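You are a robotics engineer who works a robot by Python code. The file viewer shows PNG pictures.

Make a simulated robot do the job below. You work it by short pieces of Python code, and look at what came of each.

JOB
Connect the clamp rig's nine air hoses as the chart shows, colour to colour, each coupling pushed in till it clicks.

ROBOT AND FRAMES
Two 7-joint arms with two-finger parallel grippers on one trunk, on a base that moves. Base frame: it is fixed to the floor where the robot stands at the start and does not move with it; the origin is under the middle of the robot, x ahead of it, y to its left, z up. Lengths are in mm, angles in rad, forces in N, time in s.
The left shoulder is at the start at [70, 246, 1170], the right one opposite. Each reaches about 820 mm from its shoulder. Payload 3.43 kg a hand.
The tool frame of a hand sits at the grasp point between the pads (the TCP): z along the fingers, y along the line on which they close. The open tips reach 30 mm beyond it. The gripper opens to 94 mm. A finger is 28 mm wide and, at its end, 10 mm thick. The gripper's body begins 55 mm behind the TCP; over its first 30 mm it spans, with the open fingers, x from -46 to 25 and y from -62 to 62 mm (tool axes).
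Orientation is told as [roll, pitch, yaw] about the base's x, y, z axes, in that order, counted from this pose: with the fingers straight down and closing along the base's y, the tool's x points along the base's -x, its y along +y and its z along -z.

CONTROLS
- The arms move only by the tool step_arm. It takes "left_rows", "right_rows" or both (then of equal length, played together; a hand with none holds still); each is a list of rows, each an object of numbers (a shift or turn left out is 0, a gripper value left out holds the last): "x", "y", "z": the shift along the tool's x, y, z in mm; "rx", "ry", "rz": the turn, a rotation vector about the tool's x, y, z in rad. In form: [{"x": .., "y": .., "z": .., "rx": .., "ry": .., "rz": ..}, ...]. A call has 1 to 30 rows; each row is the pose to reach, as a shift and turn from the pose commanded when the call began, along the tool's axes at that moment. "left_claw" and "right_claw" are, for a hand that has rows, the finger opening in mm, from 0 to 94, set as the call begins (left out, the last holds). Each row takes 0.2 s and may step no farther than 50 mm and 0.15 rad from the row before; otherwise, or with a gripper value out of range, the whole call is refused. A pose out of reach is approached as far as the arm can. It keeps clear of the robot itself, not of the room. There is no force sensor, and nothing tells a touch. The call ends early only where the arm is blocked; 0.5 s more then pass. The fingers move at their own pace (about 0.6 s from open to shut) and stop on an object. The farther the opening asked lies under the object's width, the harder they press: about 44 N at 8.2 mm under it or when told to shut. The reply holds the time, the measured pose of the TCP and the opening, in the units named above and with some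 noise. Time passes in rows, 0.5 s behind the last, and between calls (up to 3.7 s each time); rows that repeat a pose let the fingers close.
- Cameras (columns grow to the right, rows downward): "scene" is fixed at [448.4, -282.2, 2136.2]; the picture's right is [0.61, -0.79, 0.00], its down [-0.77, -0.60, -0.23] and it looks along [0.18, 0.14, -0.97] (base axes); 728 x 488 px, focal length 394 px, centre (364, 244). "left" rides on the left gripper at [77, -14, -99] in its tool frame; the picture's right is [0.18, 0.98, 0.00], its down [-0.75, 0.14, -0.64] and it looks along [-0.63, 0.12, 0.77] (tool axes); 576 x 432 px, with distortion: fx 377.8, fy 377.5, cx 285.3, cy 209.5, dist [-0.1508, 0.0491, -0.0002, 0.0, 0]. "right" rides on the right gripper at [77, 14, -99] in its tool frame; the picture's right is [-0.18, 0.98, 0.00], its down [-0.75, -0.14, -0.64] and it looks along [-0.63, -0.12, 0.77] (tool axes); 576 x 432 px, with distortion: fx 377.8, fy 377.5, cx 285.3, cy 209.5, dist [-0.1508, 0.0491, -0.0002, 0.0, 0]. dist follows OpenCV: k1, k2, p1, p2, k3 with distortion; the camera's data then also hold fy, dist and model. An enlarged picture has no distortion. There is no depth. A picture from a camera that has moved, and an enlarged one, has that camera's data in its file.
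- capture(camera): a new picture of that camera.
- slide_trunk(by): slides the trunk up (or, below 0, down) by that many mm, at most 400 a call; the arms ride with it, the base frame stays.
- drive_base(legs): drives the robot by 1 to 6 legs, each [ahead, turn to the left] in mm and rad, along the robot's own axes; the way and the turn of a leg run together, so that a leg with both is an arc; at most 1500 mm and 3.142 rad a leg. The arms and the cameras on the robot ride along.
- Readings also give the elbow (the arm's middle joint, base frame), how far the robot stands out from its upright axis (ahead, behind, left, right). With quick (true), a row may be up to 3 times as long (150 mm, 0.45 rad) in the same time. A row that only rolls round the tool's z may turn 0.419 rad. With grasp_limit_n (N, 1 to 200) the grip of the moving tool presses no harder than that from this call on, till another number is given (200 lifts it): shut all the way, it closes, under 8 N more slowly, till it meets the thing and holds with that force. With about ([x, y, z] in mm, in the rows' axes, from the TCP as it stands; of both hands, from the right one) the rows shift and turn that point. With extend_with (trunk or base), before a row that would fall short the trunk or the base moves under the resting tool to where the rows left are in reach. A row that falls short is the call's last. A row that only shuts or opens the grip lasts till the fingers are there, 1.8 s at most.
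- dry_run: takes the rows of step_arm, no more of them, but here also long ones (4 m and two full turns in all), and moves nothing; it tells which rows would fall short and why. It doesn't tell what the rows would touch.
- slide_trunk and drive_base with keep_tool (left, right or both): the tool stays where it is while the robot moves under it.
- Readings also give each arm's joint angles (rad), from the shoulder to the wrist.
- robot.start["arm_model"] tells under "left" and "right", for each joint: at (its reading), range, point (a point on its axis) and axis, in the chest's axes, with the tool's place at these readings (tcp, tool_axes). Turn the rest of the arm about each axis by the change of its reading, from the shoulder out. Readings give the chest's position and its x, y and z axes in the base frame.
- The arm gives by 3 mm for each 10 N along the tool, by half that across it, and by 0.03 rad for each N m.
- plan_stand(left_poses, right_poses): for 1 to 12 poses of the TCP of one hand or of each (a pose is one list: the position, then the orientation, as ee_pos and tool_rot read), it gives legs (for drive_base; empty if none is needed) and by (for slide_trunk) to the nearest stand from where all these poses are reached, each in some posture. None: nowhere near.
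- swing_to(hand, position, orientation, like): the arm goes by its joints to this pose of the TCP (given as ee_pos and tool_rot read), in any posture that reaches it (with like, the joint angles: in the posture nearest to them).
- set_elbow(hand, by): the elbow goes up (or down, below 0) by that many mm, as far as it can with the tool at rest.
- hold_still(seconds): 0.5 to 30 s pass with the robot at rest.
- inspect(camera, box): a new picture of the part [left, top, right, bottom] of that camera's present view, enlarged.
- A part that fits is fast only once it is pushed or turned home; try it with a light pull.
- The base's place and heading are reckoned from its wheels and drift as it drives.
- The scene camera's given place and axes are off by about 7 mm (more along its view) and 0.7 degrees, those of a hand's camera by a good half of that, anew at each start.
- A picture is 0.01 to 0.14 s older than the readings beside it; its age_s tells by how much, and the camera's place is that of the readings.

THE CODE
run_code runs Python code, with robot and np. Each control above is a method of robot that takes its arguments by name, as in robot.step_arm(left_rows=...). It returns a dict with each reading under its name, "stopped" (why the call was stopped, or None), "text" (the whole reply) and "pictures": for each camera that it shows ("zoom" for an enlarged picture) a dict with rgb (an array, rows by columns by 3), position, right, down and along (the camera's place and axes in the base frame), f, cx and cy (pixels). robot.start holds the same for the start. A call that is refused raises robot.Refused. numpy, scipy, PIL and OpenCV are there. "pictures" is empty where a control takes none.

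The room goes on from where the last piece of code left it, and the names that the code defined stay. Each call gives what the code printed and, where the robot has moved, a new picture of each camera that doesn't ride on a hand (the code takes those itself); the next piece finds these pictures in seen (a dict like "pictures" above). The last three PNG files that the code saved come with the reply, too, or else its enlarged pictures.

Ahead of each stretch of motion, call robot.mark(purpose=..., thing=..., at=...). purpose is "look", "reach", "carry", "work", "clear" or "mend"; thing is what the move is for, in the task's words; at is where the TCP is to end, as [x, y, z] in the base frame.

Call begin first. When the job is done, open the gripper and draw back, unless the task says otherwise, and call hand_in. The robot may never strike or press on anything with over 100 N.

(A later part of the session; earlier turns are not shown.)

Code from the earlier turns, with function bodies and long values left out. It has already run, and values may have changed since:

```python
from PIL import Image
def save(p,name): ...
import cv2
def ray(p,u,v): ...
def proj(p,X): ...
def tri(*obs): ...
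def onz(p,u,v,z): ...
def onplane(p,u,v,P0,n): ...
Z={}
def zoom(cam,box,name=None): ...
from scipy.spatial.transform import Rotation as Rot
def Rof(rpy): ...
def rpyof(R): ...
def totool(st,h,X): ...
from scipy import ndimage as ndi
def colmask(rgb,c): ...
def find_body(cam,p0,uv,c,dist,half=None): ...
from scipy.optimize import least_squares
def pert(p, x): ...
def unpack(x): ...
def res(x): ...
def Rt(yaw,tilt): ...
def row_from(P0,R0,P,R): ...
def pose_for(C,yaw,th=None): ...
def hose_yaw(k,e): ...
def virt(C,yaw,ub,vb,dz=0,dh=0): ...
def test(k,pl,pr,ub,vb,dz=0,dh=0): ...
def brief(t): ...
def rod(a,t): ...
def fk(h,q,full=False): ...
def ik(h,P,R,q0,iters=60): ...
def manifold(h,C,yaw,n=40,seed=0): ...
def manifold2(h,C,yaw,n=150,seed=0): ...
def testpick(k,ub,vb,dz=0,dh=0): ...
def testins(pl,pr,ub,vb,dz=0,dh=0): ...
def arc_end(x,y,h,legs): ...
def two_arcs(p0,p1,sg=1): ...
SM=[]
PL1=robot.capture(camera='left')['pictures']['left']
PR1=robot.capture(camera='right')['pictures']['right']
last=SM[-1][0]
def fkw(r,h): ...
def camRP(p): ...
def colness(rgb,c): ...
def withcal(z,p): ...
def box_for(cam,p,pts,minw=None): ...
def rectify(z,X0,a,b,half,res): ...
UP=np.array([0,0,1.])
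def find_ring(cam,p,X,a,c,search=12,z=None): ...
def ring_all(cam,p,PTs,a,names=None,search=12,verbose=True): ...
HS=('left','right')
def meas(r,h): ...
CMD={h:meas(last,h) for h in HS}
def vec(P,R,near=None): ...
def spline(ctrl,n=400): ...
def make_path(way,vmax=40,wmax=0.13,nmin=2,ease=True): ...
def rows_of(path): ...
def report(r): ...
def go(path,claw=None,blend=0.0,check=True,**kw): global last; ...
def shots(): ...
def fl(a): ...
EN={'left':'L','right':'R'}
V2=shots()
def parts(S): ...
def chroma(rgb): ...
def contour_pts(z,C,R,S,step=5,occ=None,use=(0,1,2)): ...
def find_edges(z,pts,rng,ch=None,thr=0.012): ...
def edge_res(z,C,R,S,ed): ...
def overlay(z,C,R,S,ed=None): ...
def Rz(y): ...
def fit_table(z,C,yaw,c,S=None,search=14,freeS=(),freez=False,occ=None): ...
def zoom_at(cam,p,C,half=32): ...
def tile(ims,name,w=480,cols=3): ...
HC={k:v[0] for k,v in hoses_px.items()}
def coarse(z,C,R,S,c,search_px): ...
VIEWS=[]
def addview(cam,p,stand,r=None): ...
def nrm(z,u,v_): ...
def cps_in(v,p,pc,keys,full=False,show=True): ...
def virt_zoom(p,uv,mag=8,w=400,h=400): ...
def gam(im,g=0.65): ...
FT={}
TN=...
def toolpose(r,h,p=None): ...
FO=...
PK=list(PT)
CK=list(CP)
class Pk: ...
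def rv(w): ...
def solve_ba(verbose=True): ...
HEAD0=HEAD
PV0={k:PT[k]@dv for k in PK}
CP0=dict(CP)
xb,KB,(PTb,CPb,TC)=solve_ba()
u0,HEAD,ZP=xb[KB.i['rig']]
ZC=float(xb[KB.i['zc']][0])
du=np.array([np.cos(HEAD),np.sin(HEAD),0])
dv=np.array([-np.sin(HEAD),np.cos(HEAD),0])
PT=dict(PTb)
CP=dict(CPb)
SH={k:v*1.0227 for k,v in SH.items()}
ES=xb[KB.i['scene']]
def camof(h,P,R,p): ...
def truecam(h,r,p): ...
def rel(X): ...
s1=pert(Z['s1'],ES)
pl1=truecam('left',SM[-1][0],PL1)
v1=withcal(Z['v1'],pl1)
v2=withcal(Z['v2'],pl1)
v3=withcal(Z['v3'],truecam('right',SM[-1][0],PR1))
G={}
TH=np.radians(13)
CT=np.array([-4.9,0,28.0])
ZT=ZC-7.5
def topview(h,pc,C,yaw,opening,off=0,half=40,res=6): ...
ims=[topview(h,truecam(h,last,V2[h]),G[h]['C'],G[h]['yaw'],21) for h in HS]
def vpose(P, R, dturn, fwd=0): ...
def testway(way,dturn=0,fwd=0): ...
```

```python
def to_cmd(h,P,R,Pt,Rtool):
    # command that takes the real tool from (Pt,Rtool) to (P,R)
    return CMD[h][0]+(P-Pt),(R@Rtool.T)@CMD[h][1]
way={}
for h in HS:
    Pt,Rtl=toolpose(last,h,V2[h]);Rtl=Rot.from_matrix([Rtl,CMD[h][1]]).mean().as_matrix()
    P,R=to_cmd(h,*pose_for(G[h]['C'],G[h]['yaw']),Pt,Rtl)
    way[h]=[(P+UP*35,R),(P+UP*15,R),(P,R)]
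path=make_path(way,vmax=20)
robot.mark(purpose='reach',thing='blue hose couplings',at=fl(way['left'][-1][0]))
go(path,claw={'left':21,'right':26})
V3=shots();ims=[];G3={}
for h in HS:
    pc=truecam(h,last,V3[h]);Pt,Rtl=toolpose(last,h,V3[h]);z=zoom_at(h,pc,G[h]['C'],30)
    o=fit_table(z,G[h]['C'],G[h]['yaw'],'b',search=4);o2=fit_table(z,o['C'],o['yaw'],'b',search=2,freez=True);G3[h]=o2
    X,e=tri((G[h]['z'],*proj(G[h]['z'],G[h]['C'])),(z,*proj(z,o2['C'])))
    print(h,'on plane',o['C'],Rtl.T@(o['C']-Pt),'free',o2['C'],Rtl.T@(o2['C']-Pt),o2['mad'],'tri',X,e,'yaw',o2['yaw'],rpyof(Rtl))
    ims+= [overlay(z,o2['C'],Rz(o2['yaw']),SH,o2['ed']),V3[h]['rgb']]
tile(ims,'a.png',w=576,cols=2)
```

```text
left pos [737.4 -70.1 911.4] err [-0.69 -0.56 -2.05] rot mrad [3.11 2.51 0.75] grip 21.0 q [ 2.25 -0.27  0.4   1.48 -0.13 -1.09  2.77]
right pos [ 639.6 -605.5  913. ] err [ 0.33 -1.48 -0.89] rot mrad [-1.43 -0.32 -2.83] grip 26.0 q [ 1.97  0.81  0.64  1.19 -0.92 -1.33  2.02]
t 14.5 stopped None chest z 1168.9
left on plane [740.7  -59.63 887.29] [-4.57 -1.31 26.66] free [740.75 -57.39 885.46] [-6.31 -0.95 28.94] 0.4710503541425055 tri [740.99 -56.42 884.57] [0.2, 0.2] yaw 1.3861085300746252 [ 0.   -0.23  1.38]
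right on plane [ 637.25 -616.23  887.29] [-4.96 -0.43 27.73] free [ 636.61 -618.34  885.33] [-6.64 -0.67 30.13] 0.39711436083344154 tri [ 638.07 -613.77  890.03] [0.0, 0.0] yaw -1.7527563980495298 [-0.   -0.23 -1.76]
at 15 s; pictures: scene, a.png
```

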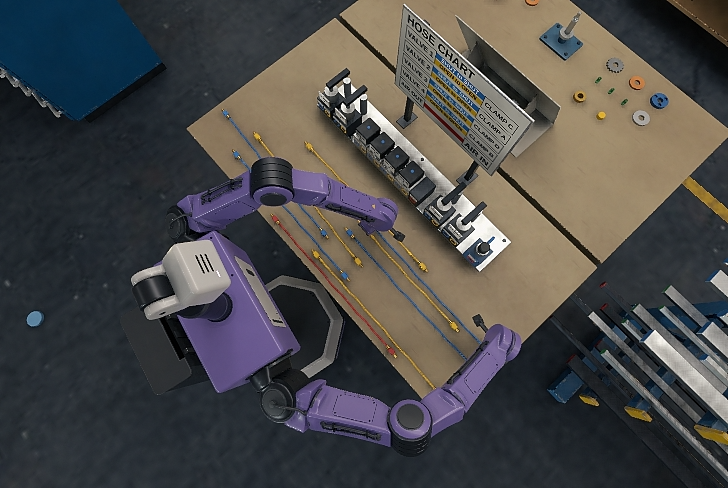

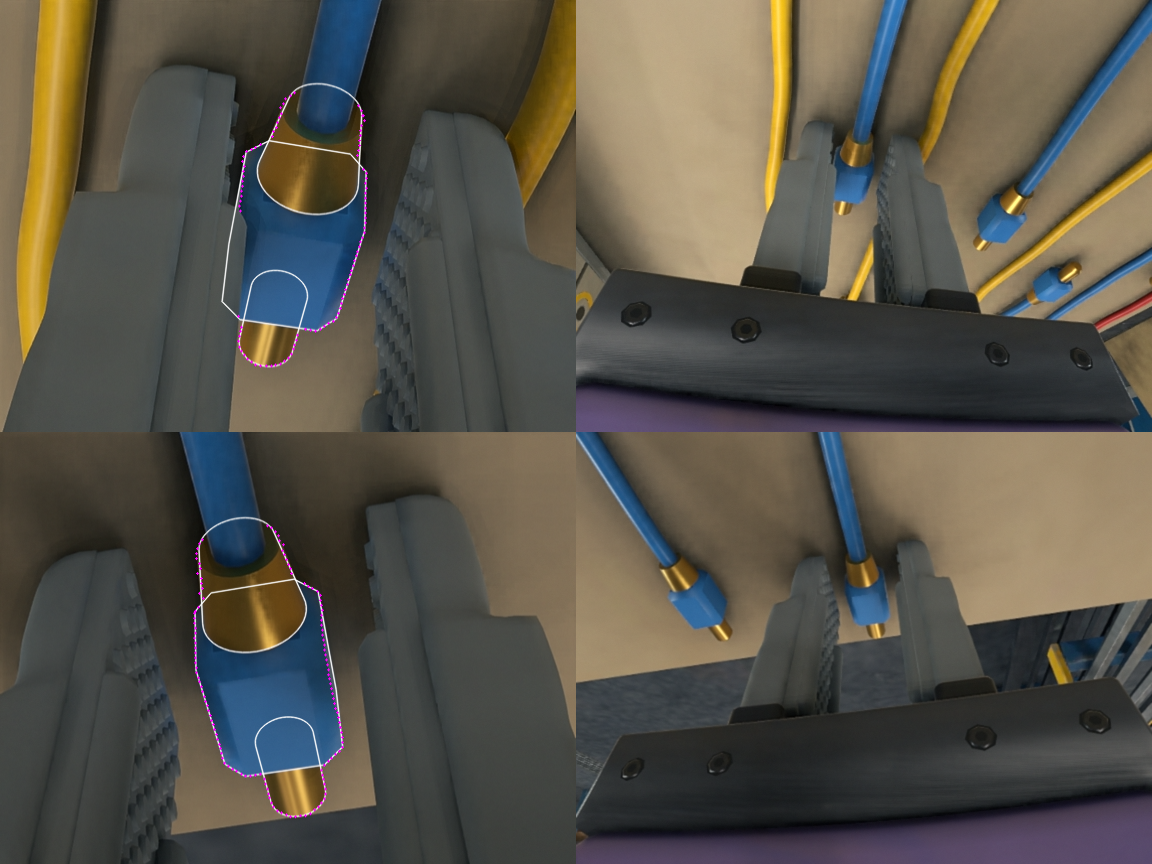

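```python
V3r=last;ims=[]
SHs=dict(SH)
for cam in HS:
    v=addview(cam,V3[cam],1,last);pc=truecam(cam,last,V3[cam])
    for key in CP:
        C=CP[key];w=C-pc['position']
        if w@pc['along']<50 or np.hypot(w@pc['right'],w@pc['down'])/(w@pc['along'])>1.0: continue
        q=proj(pc,C)
        if not(12<q[0]<564 and 8<q[1]<280): continue
        z=zoom_at(cam,pc,C,28);o=fit_table(z,C,hose_yaw(*key),HC[key[0]],freez=True,search=6)
        if o and o['sc']>0.6:
            v['cps'][key]=(o['n'],0.15/378,None);print(cam,key,o['C'],o['C']-C,o['mad'],o['sc']);ims.append(gam(overlay(z,o['C'],Rz(o['yaw']),SH,o['ed'])));G3[(cam,key)]=o
tile(ims,'a.png',w=576,cols=3)
xb,KB,(PTb,CPb,TC2)=solve_ba()
```

```text
left (2, 'L') [740.76 -57.47 885.54] [-0.49  0.11 -1.75] 0.4369649884707343 0.6089458897783251
left (4, 'L') [672.47 -31.05 885.7 ] [-0.73  0.09 -1.59] 0.45011256779343967 0.7486245983377887
right (2, 'R') [ 636.62 -618.32  885.34] [-0.63 -2.24 -1.95] 0.38113499922378935 0.6719840449180858
right (4, 'R') [ 573.64 -592.88  885.42] [-1.27 -2.44 -1.87] 0.479591997578936 0.7661697620142655
rms 0.5675660093621916 worst [((0, (1, 'L')), np.float64(2.3)), (('right', 1, -1, 32.1), np.float64(-1.9)), ((0, (1, 'R')), np.float64(-1.7)), (('left', -1, 1, 32.2), np.float64(-1.6)), ((4, (1, 'R')), np.float64(1.5)), ((1, (7, 'R')), np.float64(1.5)), ((2, (2, 'L')), np.float64(-1.4)), (('left', 1, 1, 93.9), np.float64(1.4))]
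left [ 0.26 -3.21  1.27  0.23  6.98 -4.66] +- [0.16 0.26 0.37 0.94 1.02 0.86]
right [-1.06  1.88  3.52  9.26 -1.76 -3.58] +- [0.18 0.29 0.38 1.23 1.12 0.92]
scene [-2.6   9.34 -3.87  2.21 -7.89 -2.88] +- [2.71 2.59 1.12 1.96 2.08 0.94]
('st', 0) [-0.61 -0.78 -3.1 ] +- [0.69 0.84 1.22]
('v', 1) [ 0.07  0.37 -0.32  0.53 -0.01  0.37] +- [0.42 0.42 0.39 0.87 0.92 0.89]
('v', 2) [-0.07 -0.38 -0.51 -0.47  0.81 -0.42] +- [0.42 0.42 0.4  0.88 0.9  0.9 ]
('v', 3) [ 0.16  0.28 -0.47 -0.04  0.33  0.73] +- [0.37 0.35 0.33 0.79 0.89 0.7 ]
('v', 4) [-0.24 -0.1   0.27  0.25  0.16  0.29] +- [0.38 0.39 0.39 0.87 0.89 0.85]
('v', 5) [ 0.05 -0.16  0.19  0.36 -0.37 -0.55] +- [0.28 0.3  0.27 0.86 0.81 0.75]
('v', 6) [-0.4  -0.92 -0.07 -0.28  0.72  1.09] +- [0.32 0.32 0.38 0.98 0.96 0.94]
('v', 7) [ 0.38  0.25  0.5   0.06 -0.07  0.1 ] +- [0.28 0.31 0.32 0.99 0.93 0.93]
('v', 8) [ 0.17  0.71  0.43 -0.19 -0.66 -1.01] +- [0.31 0.32 0.28 0.99 0.95 0.94]
rig [ 889.76 -177.11  916.73] +- [0.34 0.95 0.55]
pv [ 489.49  455.38  405.28  371.12  303.97  269.94  235.9   201.87  167.8   133.77   99.71   65.67   26.6   -43.38  -77.37 -127.3  -161.27 -238.25] +- 
pu [-0.   -0.    0.01 -0.01  0.01 -0.01  0.01  0.    0.02 -0.02  0.    0.    0.   -0.   -0.   -0.   -0.01  0.01] +- 
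pz [-0.   -0.    0.   -0.   -0.   -0.01 -0.   -0.    0.01  0.01  0.01  0.    0.    0.    0.   -0.01 -0.01  0.01] +- 
zc [886.36] +- [0.51]
cs [102.54] +- [0.51]
fin [13.94  0.51 30.02] +- [0.11 0.07 0.29]
dv [-34.12 -50.09 -34.16 -67.15 -34.03 -34.04 -34.03 -34.07 -34.03 -34.05 -34.05 -39.06 -69.99 -33.98 -49.93 -33.97 -76.98]
at 15 s; pictures: a.png
```

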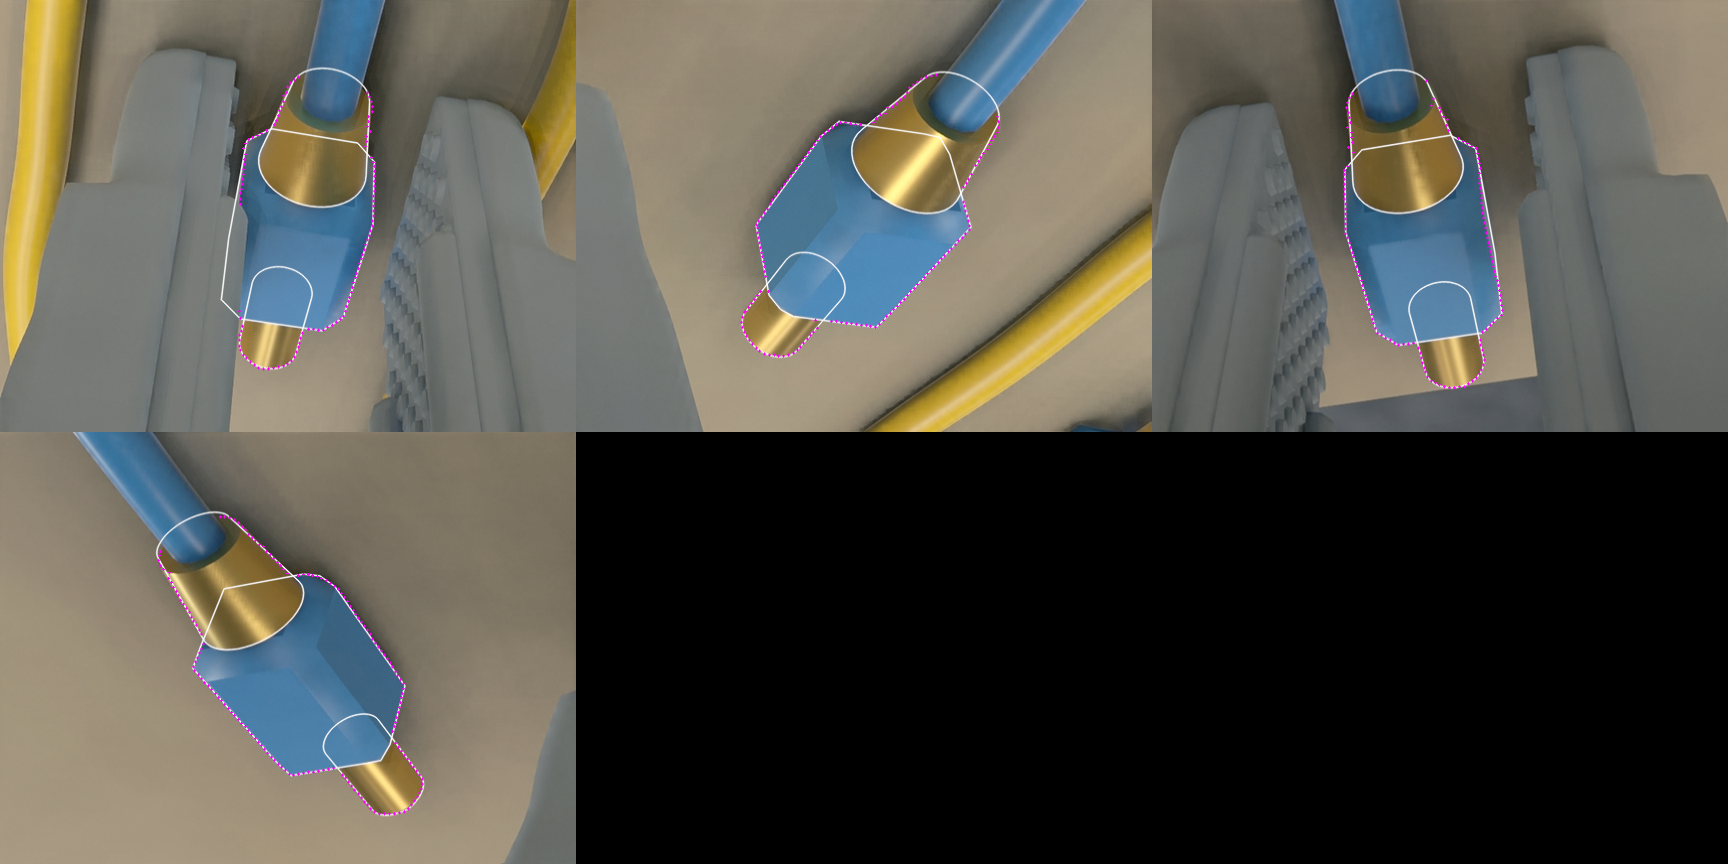

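```python
def adopt():
    global u0,HEAD,ZP,ZC,ZT,du,dv,PT,CP,TC,ES
    u0,HEAD,ZP=xb[KB.i['rig']];ZC=float(xb[KB.i['zc']][0]);ZT=ZC-7.5;du=np.array([np.cos(HEAD),np.sin(HEAD),0]);dv=np.array([-np.sin(HEAD),np.cos(HEAD),0])
    PT=dict(PTb);CP=dict(CPb);TC=TC2;ES=xb[KB.i['scene']]
adopt()
robot.mark(purpose='reach',thing='blue hose couplings',at=fl(CMD['left'][0]))
go({h:[CMD[h]]*2 for h in HS},claw={'left':0,'right':0},check=False)
V4=shots();ims=[];Z4={}
for h in HS:
    pc=truecam(h,last,V4[h]);Pt,Rtl=toolpose(last,h,V4[h]);z=zoom_at(h,pc,G3[h]['C'],28);Z4[h]=z
    o2=fit_table(z,G3[h]['C'],G3[h]['yaw'],'b',search=2,freez=True)
    if o2:
        print(h,'free',o2['C'],Rtl.T@(o2['C']-Pt),o2['mad'],'yaw',o2['yaw'],rpyof(Rtl));ims+=[gam(overlay(z,o2['C'],Rz(o2['yaw']),SH,o2['ed']))]
    else: ims+=[gam(z['rgb'])]
tile(ims,'a.png',w=576,cols=2)
```

```text
left pos [735.9 -69.9 911.4] err [-2.19 -0.36 -2.05] rot mrad [2.15 1.06 0.78] grip 13.9 q [ 2.25 -0.27  0.4   1.48 -0.13 -1.09  2.77]
right pos [ 639.4 -605.1  913.2] err [ 0.13 -1.08 -0.69] rot mrad [-1.41  0.35 -5.21] grip 14.0 q [ 1.97  0.81  0.64  1.19 -0.92 -1.33  2.02]
t 15.5 stopped None chest z 1168.9
at 16 s; pictures: scene, a.png
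```

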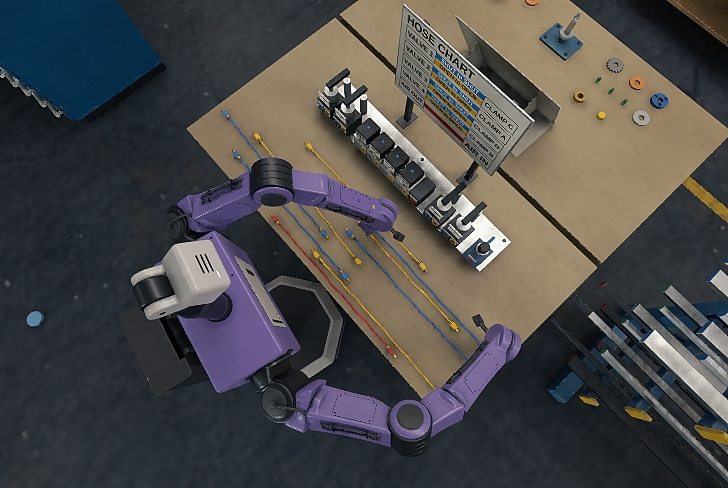

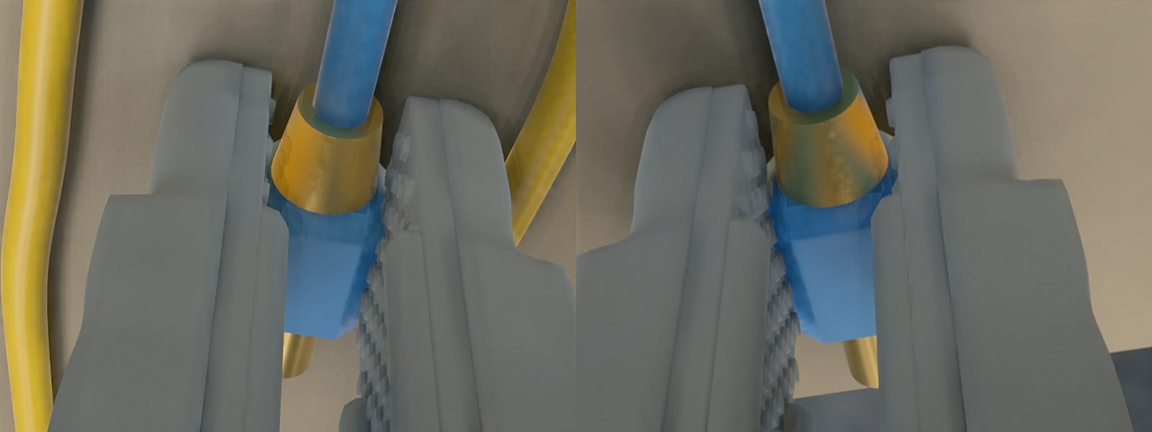

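```python
from matplotlib.path import Path as MPath
WINP={'left':[(275,-300),(275,200),(291,225),(287,337),(286,600),(357,600),(357,337),(371,272),(384,200),(398,100),(410,-300)],
      'right':[(176,-300),(181,130),(196,215),(213,282),(226,332),(223,600),(301,600),(298,337),(293,226),(316,196),(311,60),(310,-300)]}
WIN={h:MPath([nrm(Z4[h],*p) for p in WINP[h]]) for h in HS}
def toolcam(h,z): return camof(h,np.zeros(3),np.eye(3),z)
RCT=Rt(0,TH).T   # coupling axes in the tool frame, nominal
def held_R(x): return RCT@Rot.from_euler('yz',[-x[3],x[4]]).as_matrix()   # x[3]: nose up, x[4]: nose left
def held_edges(h,z,x,rng,S=None):
    S=S or SH;C=x[:3];R=held_R(x);occ=lambda p:not WIN[h].contains_point(((p[0]-z['cx'])/z['f'],(p[1]-z['cy'])/z['f']))
    pts=contour_pts(z,C,R,S,step=3,occ=occ);cq=proj(z,C)
    pts=[p for p in pts if p[0]!=0 or p[2][1]>0.9]
    a=S['Lb']/2
    for i,(xx,r_) in ((3,(-a,S['r1'])),(4,(-a-S['Lf'],S['r2']))):
        for t in np.linspace(-0.9,0.9,22):
            f=lambda t:proj(z,C+R@np.array([xx,r_*np.sin(t),r_*np.cos(t)]));p=f(t);d=f(t+.01)-p;n=np.array([d[1],-d[0]]);n/=np.linalg.norm(n);n*=np.sign(n[1])
            if not occ(p): pts.append((i,p,n))
    im=cv2.GaussianBlur(z['rgb'].astype(np.float32),(0,0),0.9);ch=np.dstack([chroma(z['rgb']),0.06*np.log(im.sum(2)+30)]);H,W=ch.shape[:2];t=np.arange(-rng-1,rng+1.01,0.5);out=[]
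    for i,p,n in pts:
        xy=p+t[:,None]*n-0.5
        if xy.min()<1 or xy[:,0].max()>W-2 or xy[:,1].max()>H-2: continue
        v=np.stack([ndi.map_coordinates(ch[...,c],[xy[:,1],xy[:,0]],order=1) for c in range(4)],1)
        g=np.linalg.norm(v[2:]-v[:-2],axis=1);k=(g*np.exp(-0.3*(t[1:-1]/rng)**2)).argmax()
        if g[k]<0.005 or k in(0,len(g)-1): continue
        w=g[max(k-3,0):k+4]**2;tt=(t[1:-1][max(k-3,0):k+4]*w).sum()/w.sum();out.append((i,p+tt*n,n))
    return out
def held_res(z,x,ed,S):
    C=x[:3];R=held_R(x);V=parts(S);V=V[:3]+[V[2][:48],V[2][48:]];I=np.array([e[0] for e in ed]);P=np.array([e[1] for e in ed]);N=np.array([e[2] for e in ed]);r=np.zeros(len(ed))
    for i in range(5):
        m=I==i
        if m.any(): r[m]=(P[m]*N[m]).sum(1)-(N[m]@proj(z,C+V[i]@R.T).T).max(1)
    return r
def held_zoom(h):
    p=toolcam(h,V4[h]);return toolcam(h,zoom(h,box_for(h,p,[CT+RCT@np.array([a,b,0]) for a in(-32,40) for b in(-10,10)])))
def fit_held(h,z,x0,sig=(2,0.15,2,0.05,0.01),dsig=0.3,S=None,freeS=(),rngs=(12,8,5,3,3)):
    S=dict(S or SH);x0=np.array(x0,float);x=x0.copy();d=x0[:3]-z['position'];d0=np.linalg.norm(d);S0_=dict(S);e=np.zeros(len(freeS))
    for rng in rngs:
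        ed=held_edges(h,z,x,rng,S)
        def un(y):
            S2=dict(S0_)
            for k,v in zip(freeS,y[5:]): S2[k]+=v
            return y[:5],S2
        def f(y):
            xx,S2=un(y);r=held_res(z,xx,ed,S2);k=max(1.0,rng/4);r=np.sign(r)*k*np.sqrt(np.log1p((r/k)**2))
            return np.r_[r/2.0,(xx-x0)/np.array(sig),(np.linalg.norm(xx[:3]-z['position'])-d0)/dsig,y[5:]/0.5]
        y=least_squares(f,np.r_[x,e],x_scale=np.r_[1,1,1,.05,.05,np.ones(len(e))]).x;x,S=un(y);e=y[5:]
    r=held_res(z,x,ed,S);I=np.array([e_[0] for e_ in ed])
    return dict(x=x,S=S,ed=ed,z=z,tip=x[:3]+held_R(x)@np.array([S['Lb']/2+S['Ln'],0,0]),info={i:(int((I==i).sum()),round(float(np.median(r[I==i])),1),round(float(np.median(abs(r[I==i]))),1)) for i in range(5) if (I==i).any()})
def show_held(o): return gam(overlay(o['z'],o['x'][:3],held_R(o['x']),o['S'],o['ed']))
HELD={};ims=[]
for h,x0 in(('left',[-6.1,0,28.6,0,0]),('right',[-6.4,0,29.7,0,0])):
    z=held_zoom(h)
    for kw in({},dict(dsig=5,sig=(3,1,3,.05,.02))):
        o=fit_held(h,z,x0,**kw);print(h,o['x'][:3],np.degrees(o['x'][3:]),o['tip'],o['info']);ims.append(show_held(o))
        HELD.setdefault(h,o)
tile(ims,'a.png',w=576,cols=2)
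for dt,fwd in((0.33,40),(0.38,35),(0.38,55)):
    for k,pl,pr in((3,'A_O','2_O'),(1,'B_O','4_O')):
        way={h:([pose_for(G[h]['C']+UP*60,G[h]['yaw']),pose_for(PT[p0]-du*150+UP*190,HEAD),pose_for(PT[p0]+du*5,HEAD),pose_for(PT[p0]-du*30+UP*80,HEAD),pose_for(CP[(k,EN[h])]+UP*60,hose_yaw(k,EN[h])),pose_for(CP[(k,EN[h])],hose_yaw(k,EN[h])),pose_for(CP[(k,EN[h])]+UP*100,hose_yaw(k,EN[h])),pose_for(PT[pt]-du*150+UP*190,HEAD),pose_for(PT[pt]+du*5,HEAD)],1) for h,p0,pt in(('left','A_S',pl),('right','2_S',pr))}
        print(dt,fwd,k,testway(way,dt,fwd))
```

```text
Traceback (most recent call last):
  File "code33", line 2, in <module>
    from matplotlib.path import Path as MPath
ModuleNotFoundError: No module named 'matplotlib'
at 16 s; pictures: none, as the robot has not moved
```

```python
WINP={'left':[(275,-300),(275,200),(291,225),(287,337),(286,600),(357,600),(357,337),(371,272),(384,200),(398,100),(410,-300)],
      'right':[(176,-300),(181,130),(196,215),(213,282),(226,332),(223,600),(301,600),(298,337),(293,226),(316,196),(311,60),(310,-300)]}
WIN={h:(np.array([nrm(Z4[h],*p) for p in WINP[h]])*1000).astype(np.float32) for h in HS}
def toolcam(h,z): return camof(h,np.zeros(3),np.eye(3),z)
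RCT=Rt(0,TH).T   # coupling axes in the tool frame, nominal
def held_R(x): return RCT@Rot.from_euler('yz',[-x[3],x[4]]).as_matrix()   # x[3]: nose up, x[4]: nose left
def held_edges(h,z,x,rng,S=None):
    S=S or SH;C=x[:3];R=held_R(x);occ=lambda p:cv2.pointPolygonTest(WIN[h],(float(1000*(p[0]-z['cx'])/z['f']),float(1000*(p[1]-z['cy'])/z['f'])),False)<0
    pts=contour_pts(z,C,R,S,step=3,occ=occ);cq=proj(z,C)
    pts=[p for p in pts if p[0]!=0 or p[2][1]>0.9]
    a=S['Lb']/2
    for i,(xx,r_) in ((3,(-a,S['r1'])),(4,(-a-S['Lf'],S['r2']))):
        for t in np.linspace(-0.9,0.9,22):
            f=lambda t:proj(z,C+R@np.array([xx,r_*np.sin(t),r_*np.cos(t)]));p=f(t);d=f(t+.01)-p;n=np.array([d[1],-d[0]]);n/=np.linalg.norm(n);n*=np.sign(n[1])
            if not occ(p): pts.append((i,p,n))
    im=cv2.GaussianBlur(z['rgb'].astype(np.float32),(0,0),0.9);ch=np.dstack([chroma(z['rgb']),0.06*np.log(im.sum(2)+30)]);H,W=ch.shape[:2];t=np.arange(-rng-1,rng+1.01,0.5);out=[]
    for i,p,n in pts:
        xy=p+t[:,None]*n-0.5
        if xy.min()<1 or xy[:,0].max()>W-2 or xy[:,1].max()>H-2: continue
        v=np.stack([ndi.map_coordinates(ch[...,c],[xy[:,1],xy[:,0]],order=1) for c in range(4)],1)
        g=np.linalg.norm(v[2:]-v[:-2],axis=1);k=(g*np.exp(-0.3*(t[1:-1]/rng)**2)).argmax()
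        if g[k]<0.005 or k in(0,len(g)-1): continue
        w=g[max(k-3,0):k+4]**2;tt=(t[1:-1][max(k-3,0):k+4]*w).sum()/w.sum();out.append((i,p+tt*n,n))
    return out
def held_res(z,x,ed,S):
    C=x[:3];R=held_R(x);V=parts(S);V=V[:3]+[V[2][:48],V[2][48:]];I=np.array([e[0] for e in ed]);P=np.array([e[1] for e in ed]);N=np.array([e[2] for e in ed]);r=np.zeros(len(ed))
    for i in range(5):
        m=I==i
        if m.any(): r[m]=(P[m]*N[m]).sum(1)-(N[m]@proj(z,C+V[i]@R.T).T).max(1)
    return r
def held_zoom(h):
    p=toolcam(h,V4[h]);return toolcam(h,zoom(h,box_for(h,p,[CT+RCT@np.array([a,b,0]) for a in(-32,40) for b in(-10,10)])))
def fit_held(h,z,x0,sig=(2,0.15,2,0.05,0.01),dsig=0.3,S=None,freeS=(),rngs=(12,8,5,3,3)):
    S=dict(S or SH);x0=np.array(x0,float);x=x0.copy();d=x0[:3]-z['position'];d0=np.linalg.norm(d);S0_=dict(S);e=np.zeros(len(freeS))
    for rng in rngs:
        ed=held_edges(h,z,x,rng,S)
        def un(y):
            S2=dict(S0_)
            for k,v in zip(freeS,y[5:]): S2[k]+=v
            return y[:5],S2
        def f(y):
            xx,S2=un(y);r=held_res(z,xx,ed,S2);k=max(1.0,rng/4);r=np.sign(r)*k*np.sqrt(np.log1p((r/k)**2))
            return np.r_[r/2.0,(xx-x0)/np.array(sig),(np.linalg.norm(xx[:3]-z['position'])-d0)/dsig,y[5:]/0.5]
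        y=least_squares(f,np.r_[x,e],x_scale=np.r_[1,1,1,.05,.05,np.ones(len(e))]).x;x,S=un(y);e=y[5:]
    r=held_res(z,x,ed,S);I=np.array([e_[0] for e_ in ed])
    return dict(x=x,S=S,ed=ed,z=z,tip=x[:3]+held_R(x)@np.array([S['Lb']/2+S['Ln'],0,0]),info={i:(int((I==i).sum()),round(float(np.median(r[I==i])),1),round(float(np.median(abs(r[I==i]))),1)) for i in range(5) if (I==i).any()})
def show_held(o): return gam(overlay(o['z'],o['x'][:3],held_R(o['x']),o['S'],o['ed']))
HELD={};ims=[]
for h,x0 in(('left',[-6.1,0,28.6,0,0]),('right',[-6.4,0,29.7,0,0])):
    z=held_zoom(h)
    for kw in({},dict(dsig=5,sig=(3,1,3,.05,.02))):
        o=fit_held(h,z,x0,**kw);print(h,o['x'][:3],np.degrees(o['x'][3:]),o['tip'],o['info']);ims.append(show_held(o))
        HELD.setdefault(h,o)
tile(ims,'a.png',w=576,cols=2)
for dt,fwd in((0.33,40),(0.38,35),(0.38,55)):
    for k,pl,pr in((3,'A_O','2_O'),(1,'B_O','4_O')):
        way={h:([pose_for(G[h]['C']+UP*60,G[h]['yaw']),pose_for(PT[p0]-du*150+UP*190,HEAD),pose_for(PT[p0]+du*5,HEAD),pose_for(PT[p0]-du*30+UP*80,HEAD),pose_for(CP[(k,EN[h])]+UP*60,hose_yaw(k,EN[h])),pose_for(CP[(k,EN[h])],hose_yaw(k,EN[h])),pose_for(CP[(k,EN[h])]+UP*100,hose_yaw(k,EN[h])),pose_for(PT[pt]-du*150+UP*190,HEAD),pose_for(PT[pt]+du*5,HEAD)],1) for h,p0,pt in(('left','A_S',pl),('right','2_S',pr))}
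        print(dt,fwd,k,testway(way,dt,fwd))
```

```text
left [-6.21  0.   28.37] [1.02 0.59] [-29.87   0.26  33.39] {0: (5, 0.1, 0.1), 1: (17, 0.6, 0.8), 2: (40, 1.0, 1.3), 3: (22, 0.8, 0.8), 4: (19, -1.3, 1.3)}
left [-3.93 -0.3  25.38] [-0.46  0.84] [-27.45   0.06  31.01] {0: (6, -0.2, 0.2), 1: (18, 0.1, 0.1), 2: (38, 0.2, 0.8), 3: (22, 0.3, 0.3), 4: (19, -1.1, 1.1)}
right [-6.42 -0.05 29.62] [0.64 0.52] [-30.05   0.17  34.8 ] {0: (5, 0.0, 0.0), 1: (18, 0.1, 0.3), 2: (39, -0.1, 1.1), 3: (22, 0.5, 0.5), 4: (15, -1.0, 1.0)}
right [-5.82  0.06 28.74] [0.31 0.45] [-29.41   0.25  34.06] {0: (5, -0.1, 0.1), 1: (18, 0.1, 0.3), 2: (40, -0.5, 1.2), 3: (22, 0.5, 0.5), 4: (16, -0.8, 0.8)}
0.33 40 3 .
0.33 40 1 .
0.38 35 3 .
0.38 35 1 .
0.38 55 3 .
0.38 55 1 .
at 16 s; pictures: scene, a.png
```

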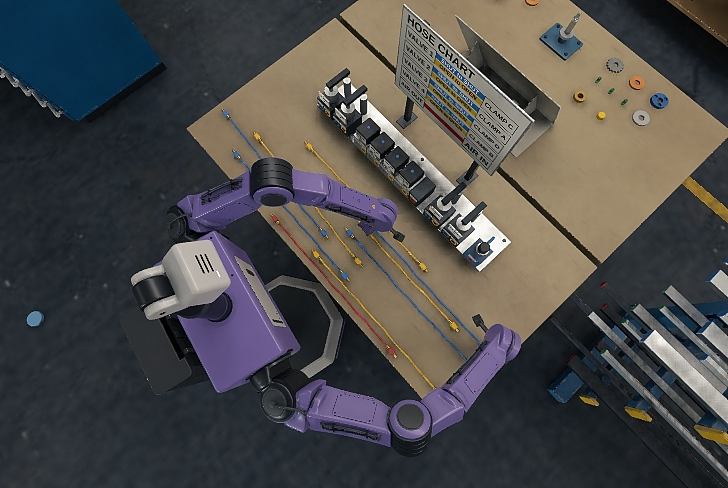

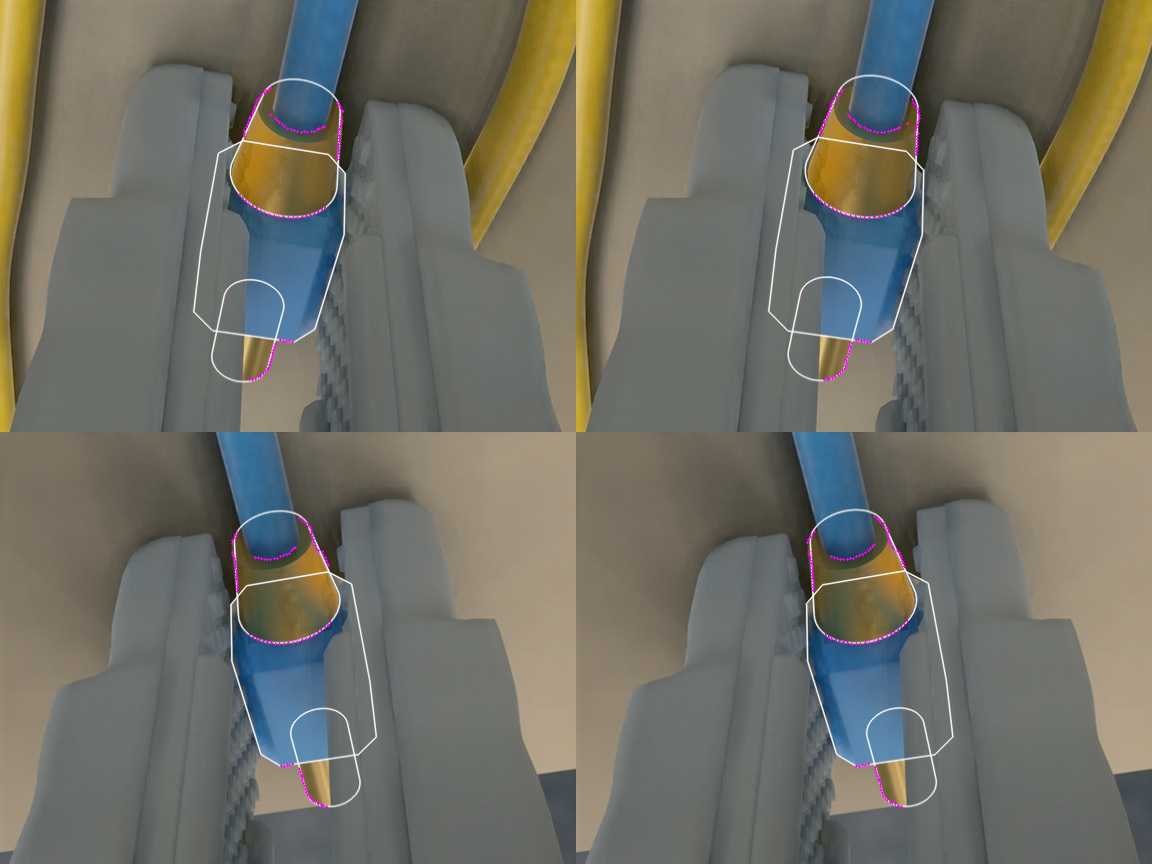

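```python
DT,FW=0.36,45
def cpl(P,R,h): return P+R@HELD[h]['x'][:3]
def chord(path):
    out=[]
    for (Pl_,Rl_),(Pr_,Rr_) in zip(path['left'],path['right']):
        f=lambda P,R:P+R@(CT+RCT@np.array([-21,0,0]));out.append(np.linalg.norm(f(Pl_,Rl_)-f(Pr_,Rr_)))
    return np.array(out)
way={}
for h,pt in(('left','A_S'),('right','2_S')):
    C=G3[h]['C'];y=G3[h]['yaw'];n=np.array([np.cos(y),np.sin(y),0])
    Pf,Rf=vpose(*pose_for(PT[pt]-du*170+UP*200,HEAD),DT,FW);Cf=Pf+Rf@CT;yf=HEAD-DT
    way[h]=[pose_for(C+UP*45-n*3,y),pose_for(C+UP*140-n*(25 if h=='left' else 70),y+0.15*(yf-y)),pose_for(0.35*C+0.65*Cf+UP*70,y+0.7*(yf-y)),(Pf,Rf)]
    print(h,Cf@du,Cf@dv,Cf[2])
path=make_path(way);print(len(path['left']),chord(path))
robot.mark(purpose='carry',thing='blue hose to clamp A SHUT and valve 2 SHUT',at=fl(pose_for(PT['A_S']-du*11,HEAD)[0]))
go(path,blend=0.3)
V5=shots();save(V5['left'],'a.png');save(V5['right'],'b.png')
```

```text
left 787.0798952275665 298.7567566020675 1116.7339517121466
right 697.752019353048 61.4140023315425 1116.73385167904
19 [521.64 510.04 489.17 467.31 446.85 428.84 412.88 398.07 383.84 369.84 355.84 341.66 327.18 312.37 297.35 282.13 266.75 257.47 253.6 ]
left pos [ 817.3  162.4 1141.4] err [-0.59  1.32 -1.51] rot mrad [-3.71  2.53  0.15] grip 13.9 q [ 2.73  0.95  0.61  1.84 -0.62 -1.56  0.85]
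right pos [ 688.5  -56.7 1143.3] err [0.36 0.11 0.39] rot mrad [ 3.82 -1.15 -3.23] grip 14.0 q [ 2.35  0.09  1.21  1.55 -0.52 -1.63  1.97]
t 19.9 stopped None chest z 1169.9
at 20 s; pictures: scene, a.png, b.png
```

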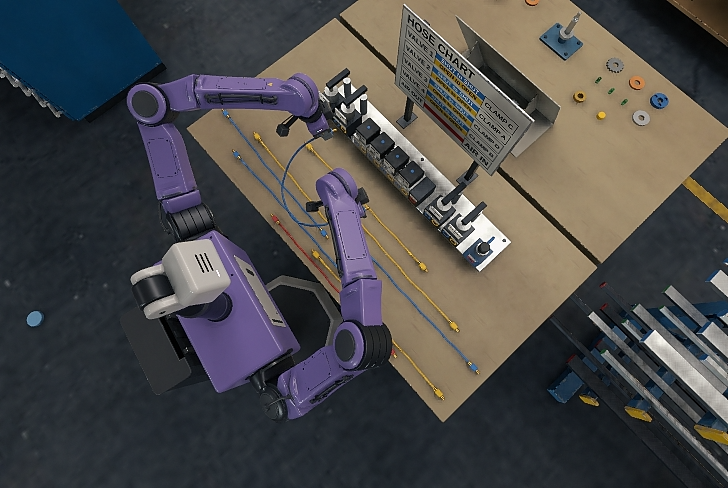

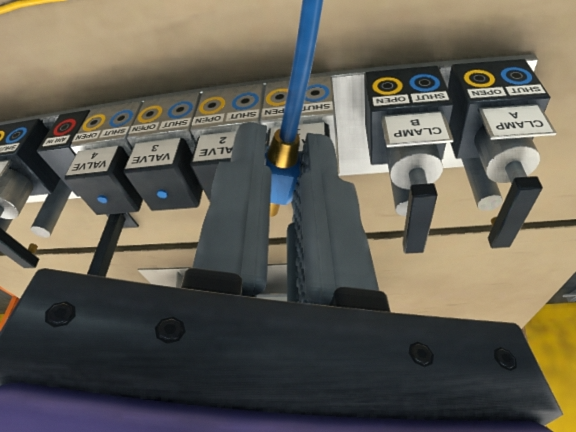

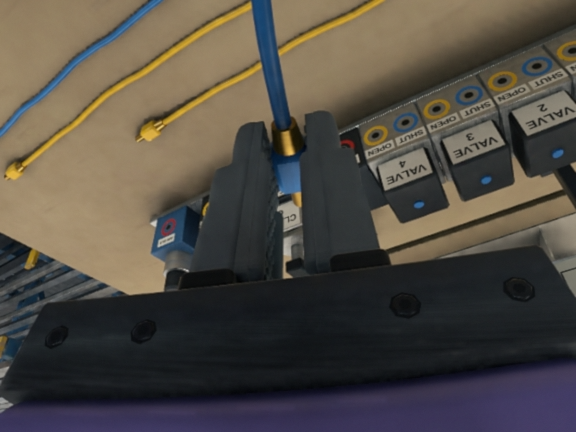

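```python
SH['Lf']=10.2
def add_ports(V,r,stand,search=6,verbose=False):
    out={}
    for cam in HS:
        v=addview(cam,V[cam],stand,r);pc=truecam(cam,r,V[cam]);RR=ring_all(cam,pc,PT,dv,search=search,verbose=verbose);out[cam]=RR
        for k,o in RR.items():
            if o['mad']<0.1: v['ports'][k]=(o['n'],(0.06 if o['cnt']>200 else 0.15)/378)
    return out
add_ports(V5,last,1,verbose=True)
xb,KB,(PTb,CPb,TC2)=solve_ba();adopt()
ims=[]
for h in HS:
    o=fit_held(h,held_zoom(h),HELD[h]['x'],S=HELD[h]['S']);print(h,o['x'][:3],np.degrees(o['x'][3:]),o['tip'],o['info']);ims.append(show_held(o))
ims.append(zoom('scene',[240,110,440,260])['rgb'])
tile(ims,'a.png',w=576,cols=3)
```

```text
left A_S off [-0.36  0.72] r 11.40 w 2.08 n 240 mad 0.04
left A_O off [-0.21  0.68] r 11.40 w 2.06 n 240 mad 0.03
left B_S off [-0.06  0.58] r 11.40 w 2.06 n 240 mad 0.04
left B_O off [0.07 0.6 ] r 11.40 w 2.04 n 240 mad 0.02
left 1_S off [0.35 0.51] r 11.40 w 2.03 n 197 mad 0.03
left 1_O off [0.36 0.45] r 11.40 w 2.00 n 164 mad 0.03
left 2_S off [0.43 0.39] r 11.39 w 2.03 n 240 mad 0.04
left 2_O off [0.5  0.28] r 11.39 w 2.01 n 240 mad 0.03
left 3_S off [0.62 0.24] r 11.39 w 2.05 n 240 mad 0.04
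left 3_O off [0.73 0.25] r 11.39 w 2.01 n 240 mad 0.03
left 4_S off [0.79 0.27] r 11.39 w 2.06 n 240 mad 0.05
left 4_O off [0.84 0.13] r 11.39 w 2.02 n 240 mad 0.03
left IN off [0.97 0.08] r 11.40 w 2.11 n 240 mad 0.05
left C_S off [1.07 0.  ] r 11.39 w 2.14 n 240 mad 0.06
right 2_S off [-0.03  0.49] r 11.40 w 2.01 n 240 mad 0.03
right 2_O off [0.05 0.39] r 11.40 w 1.97 n 240 mad 0.02
right 3_S off [0.08 0.4 ] r 11.40 w 2.00 n 240 mad 0.03
right 3_O off [0.18 0.39] r 11.40 w 1.98 n 240 mad 0.02
right 4_S off [0.29 0.36] r 11.40 w 2.01 n 240 mad 0.03
right 4_O off [0.4  0.22] r 11.39 w 1.98 n 240 mad 0.02
right IN off [0.53 0.34] r 11.43 w 2.06 n 76 mad 0.03
right D_O off [1.24 0.11] r 11.51 w 2.09 n 59 mad 0.03
right OUT off [1.31 0.02] r 11.36 w 2.06 n 240 mad 0.04
rms 0.536694774272203 worst [((0, (1, 'L')), np.float64(2.3)), (('right', 1, -1, 32.1), np.float64(-1.9)), ((0, (1, 'R')), np.float64(-1.7)), (('left', -1, 1, 32.2), np.float64(-1.6)), ((4, (1, 'R')), np.float64(1.6)), ((1, (7, 'R')), np.float64(1.5)), ((6, (4, 'R'), 'd'), np.float64(1.5)), ((2, (2, 'L')), np.float64(-1.4))]
left [ 0.31 -3.2   1.15  0.17  6.68 -4.7 ] +- [0.14 0.26 0.35 0.9  0.89 0.78]
right [-0.94  1.87  3.32  8.9  -2.53 -3.72] +- [0.16 0.28 0.35 1.08 0.97 0.8 ]
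scene [-2.74  9.1  -4.04  2.1  -7.7  -2.56] +- [2.7  2.54 1.01 1.91 2.08 0.88]
('st', 0) [-0.45 -0.47 -3.36] +- [0.63 0.8  1.18]
('v', 1) [ 0.08  0.34 -0.37  0.51  0.03  0.33] +- [0.42 0.41 0.38 0.86 0.91 0.88]
('v', 2) [-0.08 -0.34 -0.63 -0.2   0.95 -0.35] +- [0.42 0.41 0.39 0.86 0.89 0.89]
('v', 3) [ 0.38  0.24 -0.65  0.17  0.13  0.62] +- [0.32 0.27 0.27 0.66 0.85 0.58]
('v', 4) [-0.12  0.04  0.13  0.64  0.08  0.16] +- [0.36 0.37 0.37 0.76 0.84 0.7 ]
('v', 5) [ 0.2  -0.17  0.11  0.25 -0.12 -0.69] +- [0.26 0.29 0.25 0.84 0.77 0.69]
('v', 6) [-0.36 -0.98 -0.   -0.31  0.72  1.12] +- [0.32 0.32 0.37 0.98 0.96 0.94]
('v', 7) [ 0.53  0.22  0.41  0.06 -0.06  0.03] +- [0.26 0.31 0.3  0.99 0.93 0.93]
('v', 8) [ 0.16  0.64  0.38 -0.22 -0.7  -1.03] +- [0.31 0.32 0.27 0.99 0.95 0.94]
('v', 9) [-0.27 -0.04  0.3  -0.55  0.22  0.32] +- [0.32 0.32 0.27 0.65 0.91 0.6 ]
('v', 10) [-0.4   0.12  0.34 -0.69  0.25 -0.15] +- [0.3  0.27 0.29 0.72 0.87 0.71]
rig [ 889.96 -177.38  916.66] +- [0.3  0.88 0.47]
pv [ 489.69  455.59  405.48  371.34  304.18  270.13  236.09  202.05  167.97  133.95   99.89   65.85   26.81  -43.21  -77.2  -127.15 -161.11 -238.14] +- 
pu [-0.   -0.    0.    0.01  0.01 -0.01  0.01 -0.01  0.01 -0.01  0.01 -0.01  0.   -0.   -0.   -0.   -0.01  0.01] +- 
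pz [ 0.   -0.   -0.    0.   -0.   -0.01  0.01 -0.01  0.    0.    0.02 -0.01 -0.    0.    0.   -0.01 -0.01  0.01] +- 
zc [886.32] +- [0.47]
cs [102.6] +- [0.51]
fin [13.96  0.53 29.98] +- [0.11 0.07 0.29]
dv [-34.1  -50.11 -34.13 -67.16 -34.05 -34.05 -34.04 -34.08 -34.02 -34.06 -34.03 -39.04 -70.02 -34.   -49.94 -33.97 -77.02]
left [-6.19  0.09 28.32] [0.76 0.68] [-29.82   0.38  33.45] {0: (5, 0.2, 0.2), 1: (17, 0.0, 0.2), 2: (41, -0.1, 0.7), 3: (22, 0.1, 0.5), 4: (15, -0.6, 0.6)}
right [-6.47 -0.08 29.53] [0.64 0.23] [-30.09   0.01  34.7 ] {0: (4, 1.1, 1.1), 1: (18, 0.0, 0.7), 2: (41, 0.0, 0.5), 3: (22, 0.3, 0.7), 4: (15, -0.8, 0.8)}
at 20 s; pictures: a.png
```

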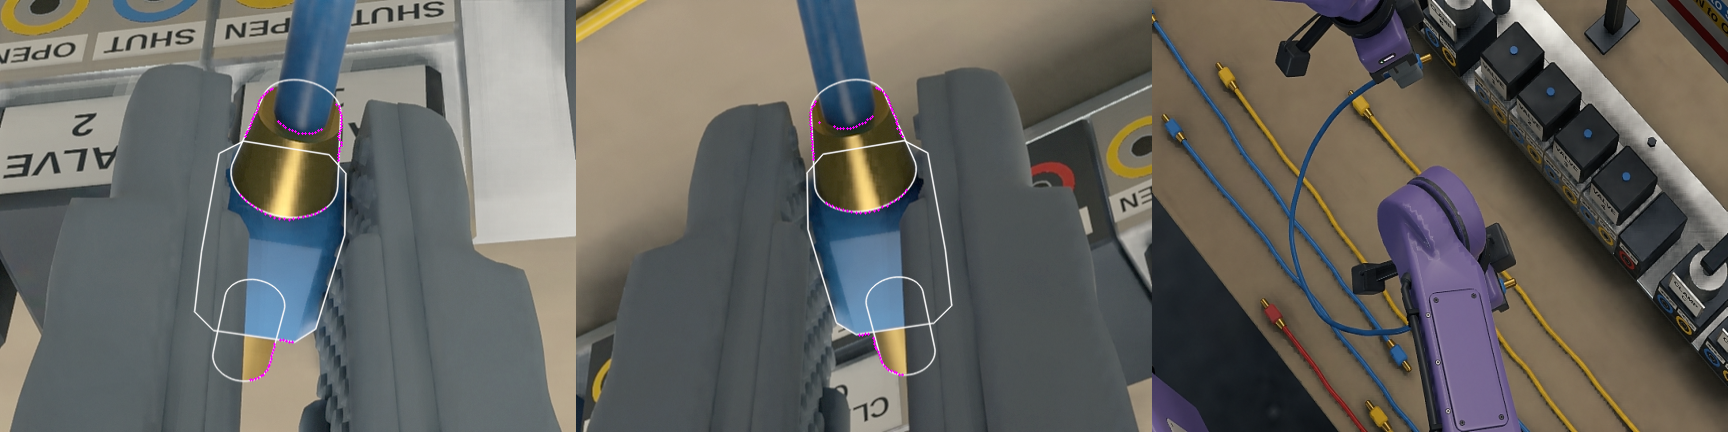

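```python
def chestpose(r): a=r['chest axes'][0];return np.r_[r['chest position'][:2],0],np.arctan2(a[1],a[0])
def drive(legs):
    global last
    o0,h0=chestpose(last);last=robot.drive_base(legs=legs);o1,h1=chestpose(last);Q=Rz(h1-h0)
    for h in HS: CMD[h]=(Q@(CMD[h][0]-o0)+o1,Q@CMD[h][1])
    report(last);print('stand u,v,dh',o1@du,o1@dv,h1-HEAD)
    extra=[l for l in last['text'].split('\n') if l.split(':')[0] not in last]
    if extra: print(extra)
def see_rings(V,r,search=8,names=None):
    return {h:ring_all(h,truecam(h,r,V[h]),PT,dv,search=search,verbose=False,names=names) for h in V}
def ringsig(o): return (0.06 if o['cnt']>200 else 0.12 if o['cnt']>110 else 0.3)/378
SWORLD=np.eye(4)
def reloc(V,r,RR,sig=(5,5,0.01),apply=True):
    global u0,HEAD,du,dv,PT,CP,SWORLD
    T={h:toolpose(r,h,V[h]) for h in V};o=chestpose(r)[0];hs=list(V)
    def f(y):
        d=y[:3]*np.array(sig);Q=Rz(d[2]);res_=[]
        for i,h in enumerate(hs):
            e=y[3+6*i:9+6*i];P,R=T[h][0]+e[:3]*0.5,rv(e[3:]*0.0012)@T[h][1];c,C=P+R@TC[h][0],R@TC[h][1]
            for k,ob in RR[h].items():
                if ob['mad']>0.1: continue
                w=C.T@(Q@(PT[k]-o)+o+np.r_[d[:2],0]-c);res_+=list((w[:2]/w[2]-ob['n'])/ringsig(ob))
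        res_=np.array(res_);return np.r_[np.sign(res_)*np.sqrt(8*(np.sqrt(1+res_**2/4)-1)),y]
    s_=least_squares(f,np.zeros(3+6*len(hs)));d=s_.x[:3]*np.array(sig);Q=Rz(d[2]);print('drift',d[:2],'mrad %.1f'%(1000*d[2]),'rms %.2f'%np.sqrt(np.mean(s_.fun**2)),s_.x[3:],{h:list(RR[h]) for h in hs})
    if apply:
        m=lambda X:Q@(X-o)+o+np.r_[d[:2],0]
        PT={k:m(X) for k,X in PT.items()};CP={k:m(X) for k,X in CP.items()};HEAD+=d[2];du=Q@du;dv=Q@dv;u0=PT['IN']@du
        M=np.eye(4);M[:3,:3]=Q;M[:3,3]=m(np.zeros(3));SWORLD=M@SWORLD
def scenecam(p):
    q=pert(p,ES);Q=SWORLD[:3,:3];q['position']=Q@q['position']+SWORLD[:3,3]
    for k in('right','down','along'): q[k]=Q@q[k]
    return q
robot.mark(purpose='carry',thing='blue hose to clamp A SHUT and valve 2 SHUT',at=fl(pose_for(PT['A_S']-du*11,HEAD)[0]))
drive([[FW,DT]])
V6=shots();RR=see_rings(V6,last,12);reloc(V6,last,RR)
save(V6['left'],'a.png');save(V6['right'],'b.png')
```

```text
left pos [ 782.2  351.  1141.3] err [ 1.24  0.28 -1.16] rot mrad [-3.08 -0.28  3.04] grip 13.9 q [ 2.73  0.95  0.6   1.84 -0.62 -1.56  0.84]
right pos [ 738.4  102.  1141.7] err [ 0.85  1.3  -1.33] rot mrad [-1.74 -1.33  0.98] grip 14.0 q [ 2.35  0.09  1.21  1.55 -0.52 -1.63  1.97]
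t 21.9 stopped None chest z 1170.1
stand u,v,dh 276.0260767643245 85.03819698285727 0.20017848237930005
drift [ 1.11 -0.8 ] mrad 2.5 rms 0.57 [-0.3   1.33  1.54 -0.38 -0.33  0.13  0.27 -1.32  2.04  0.69 -1.3  -0.5 ] {'left': ['A_O', 'B_S', 'B_O', '1_S', '1_O', '2_S'], 'right': ['A_S', 'A_O', 'B_S', 'B_O', '1_S', '1_O', '2_O', '3_O', '4_S', '4_O', 'IN', 'C_S', 'C_O', 'D_S']}
at 22 s; pictures: scene, a.png, b.png
```

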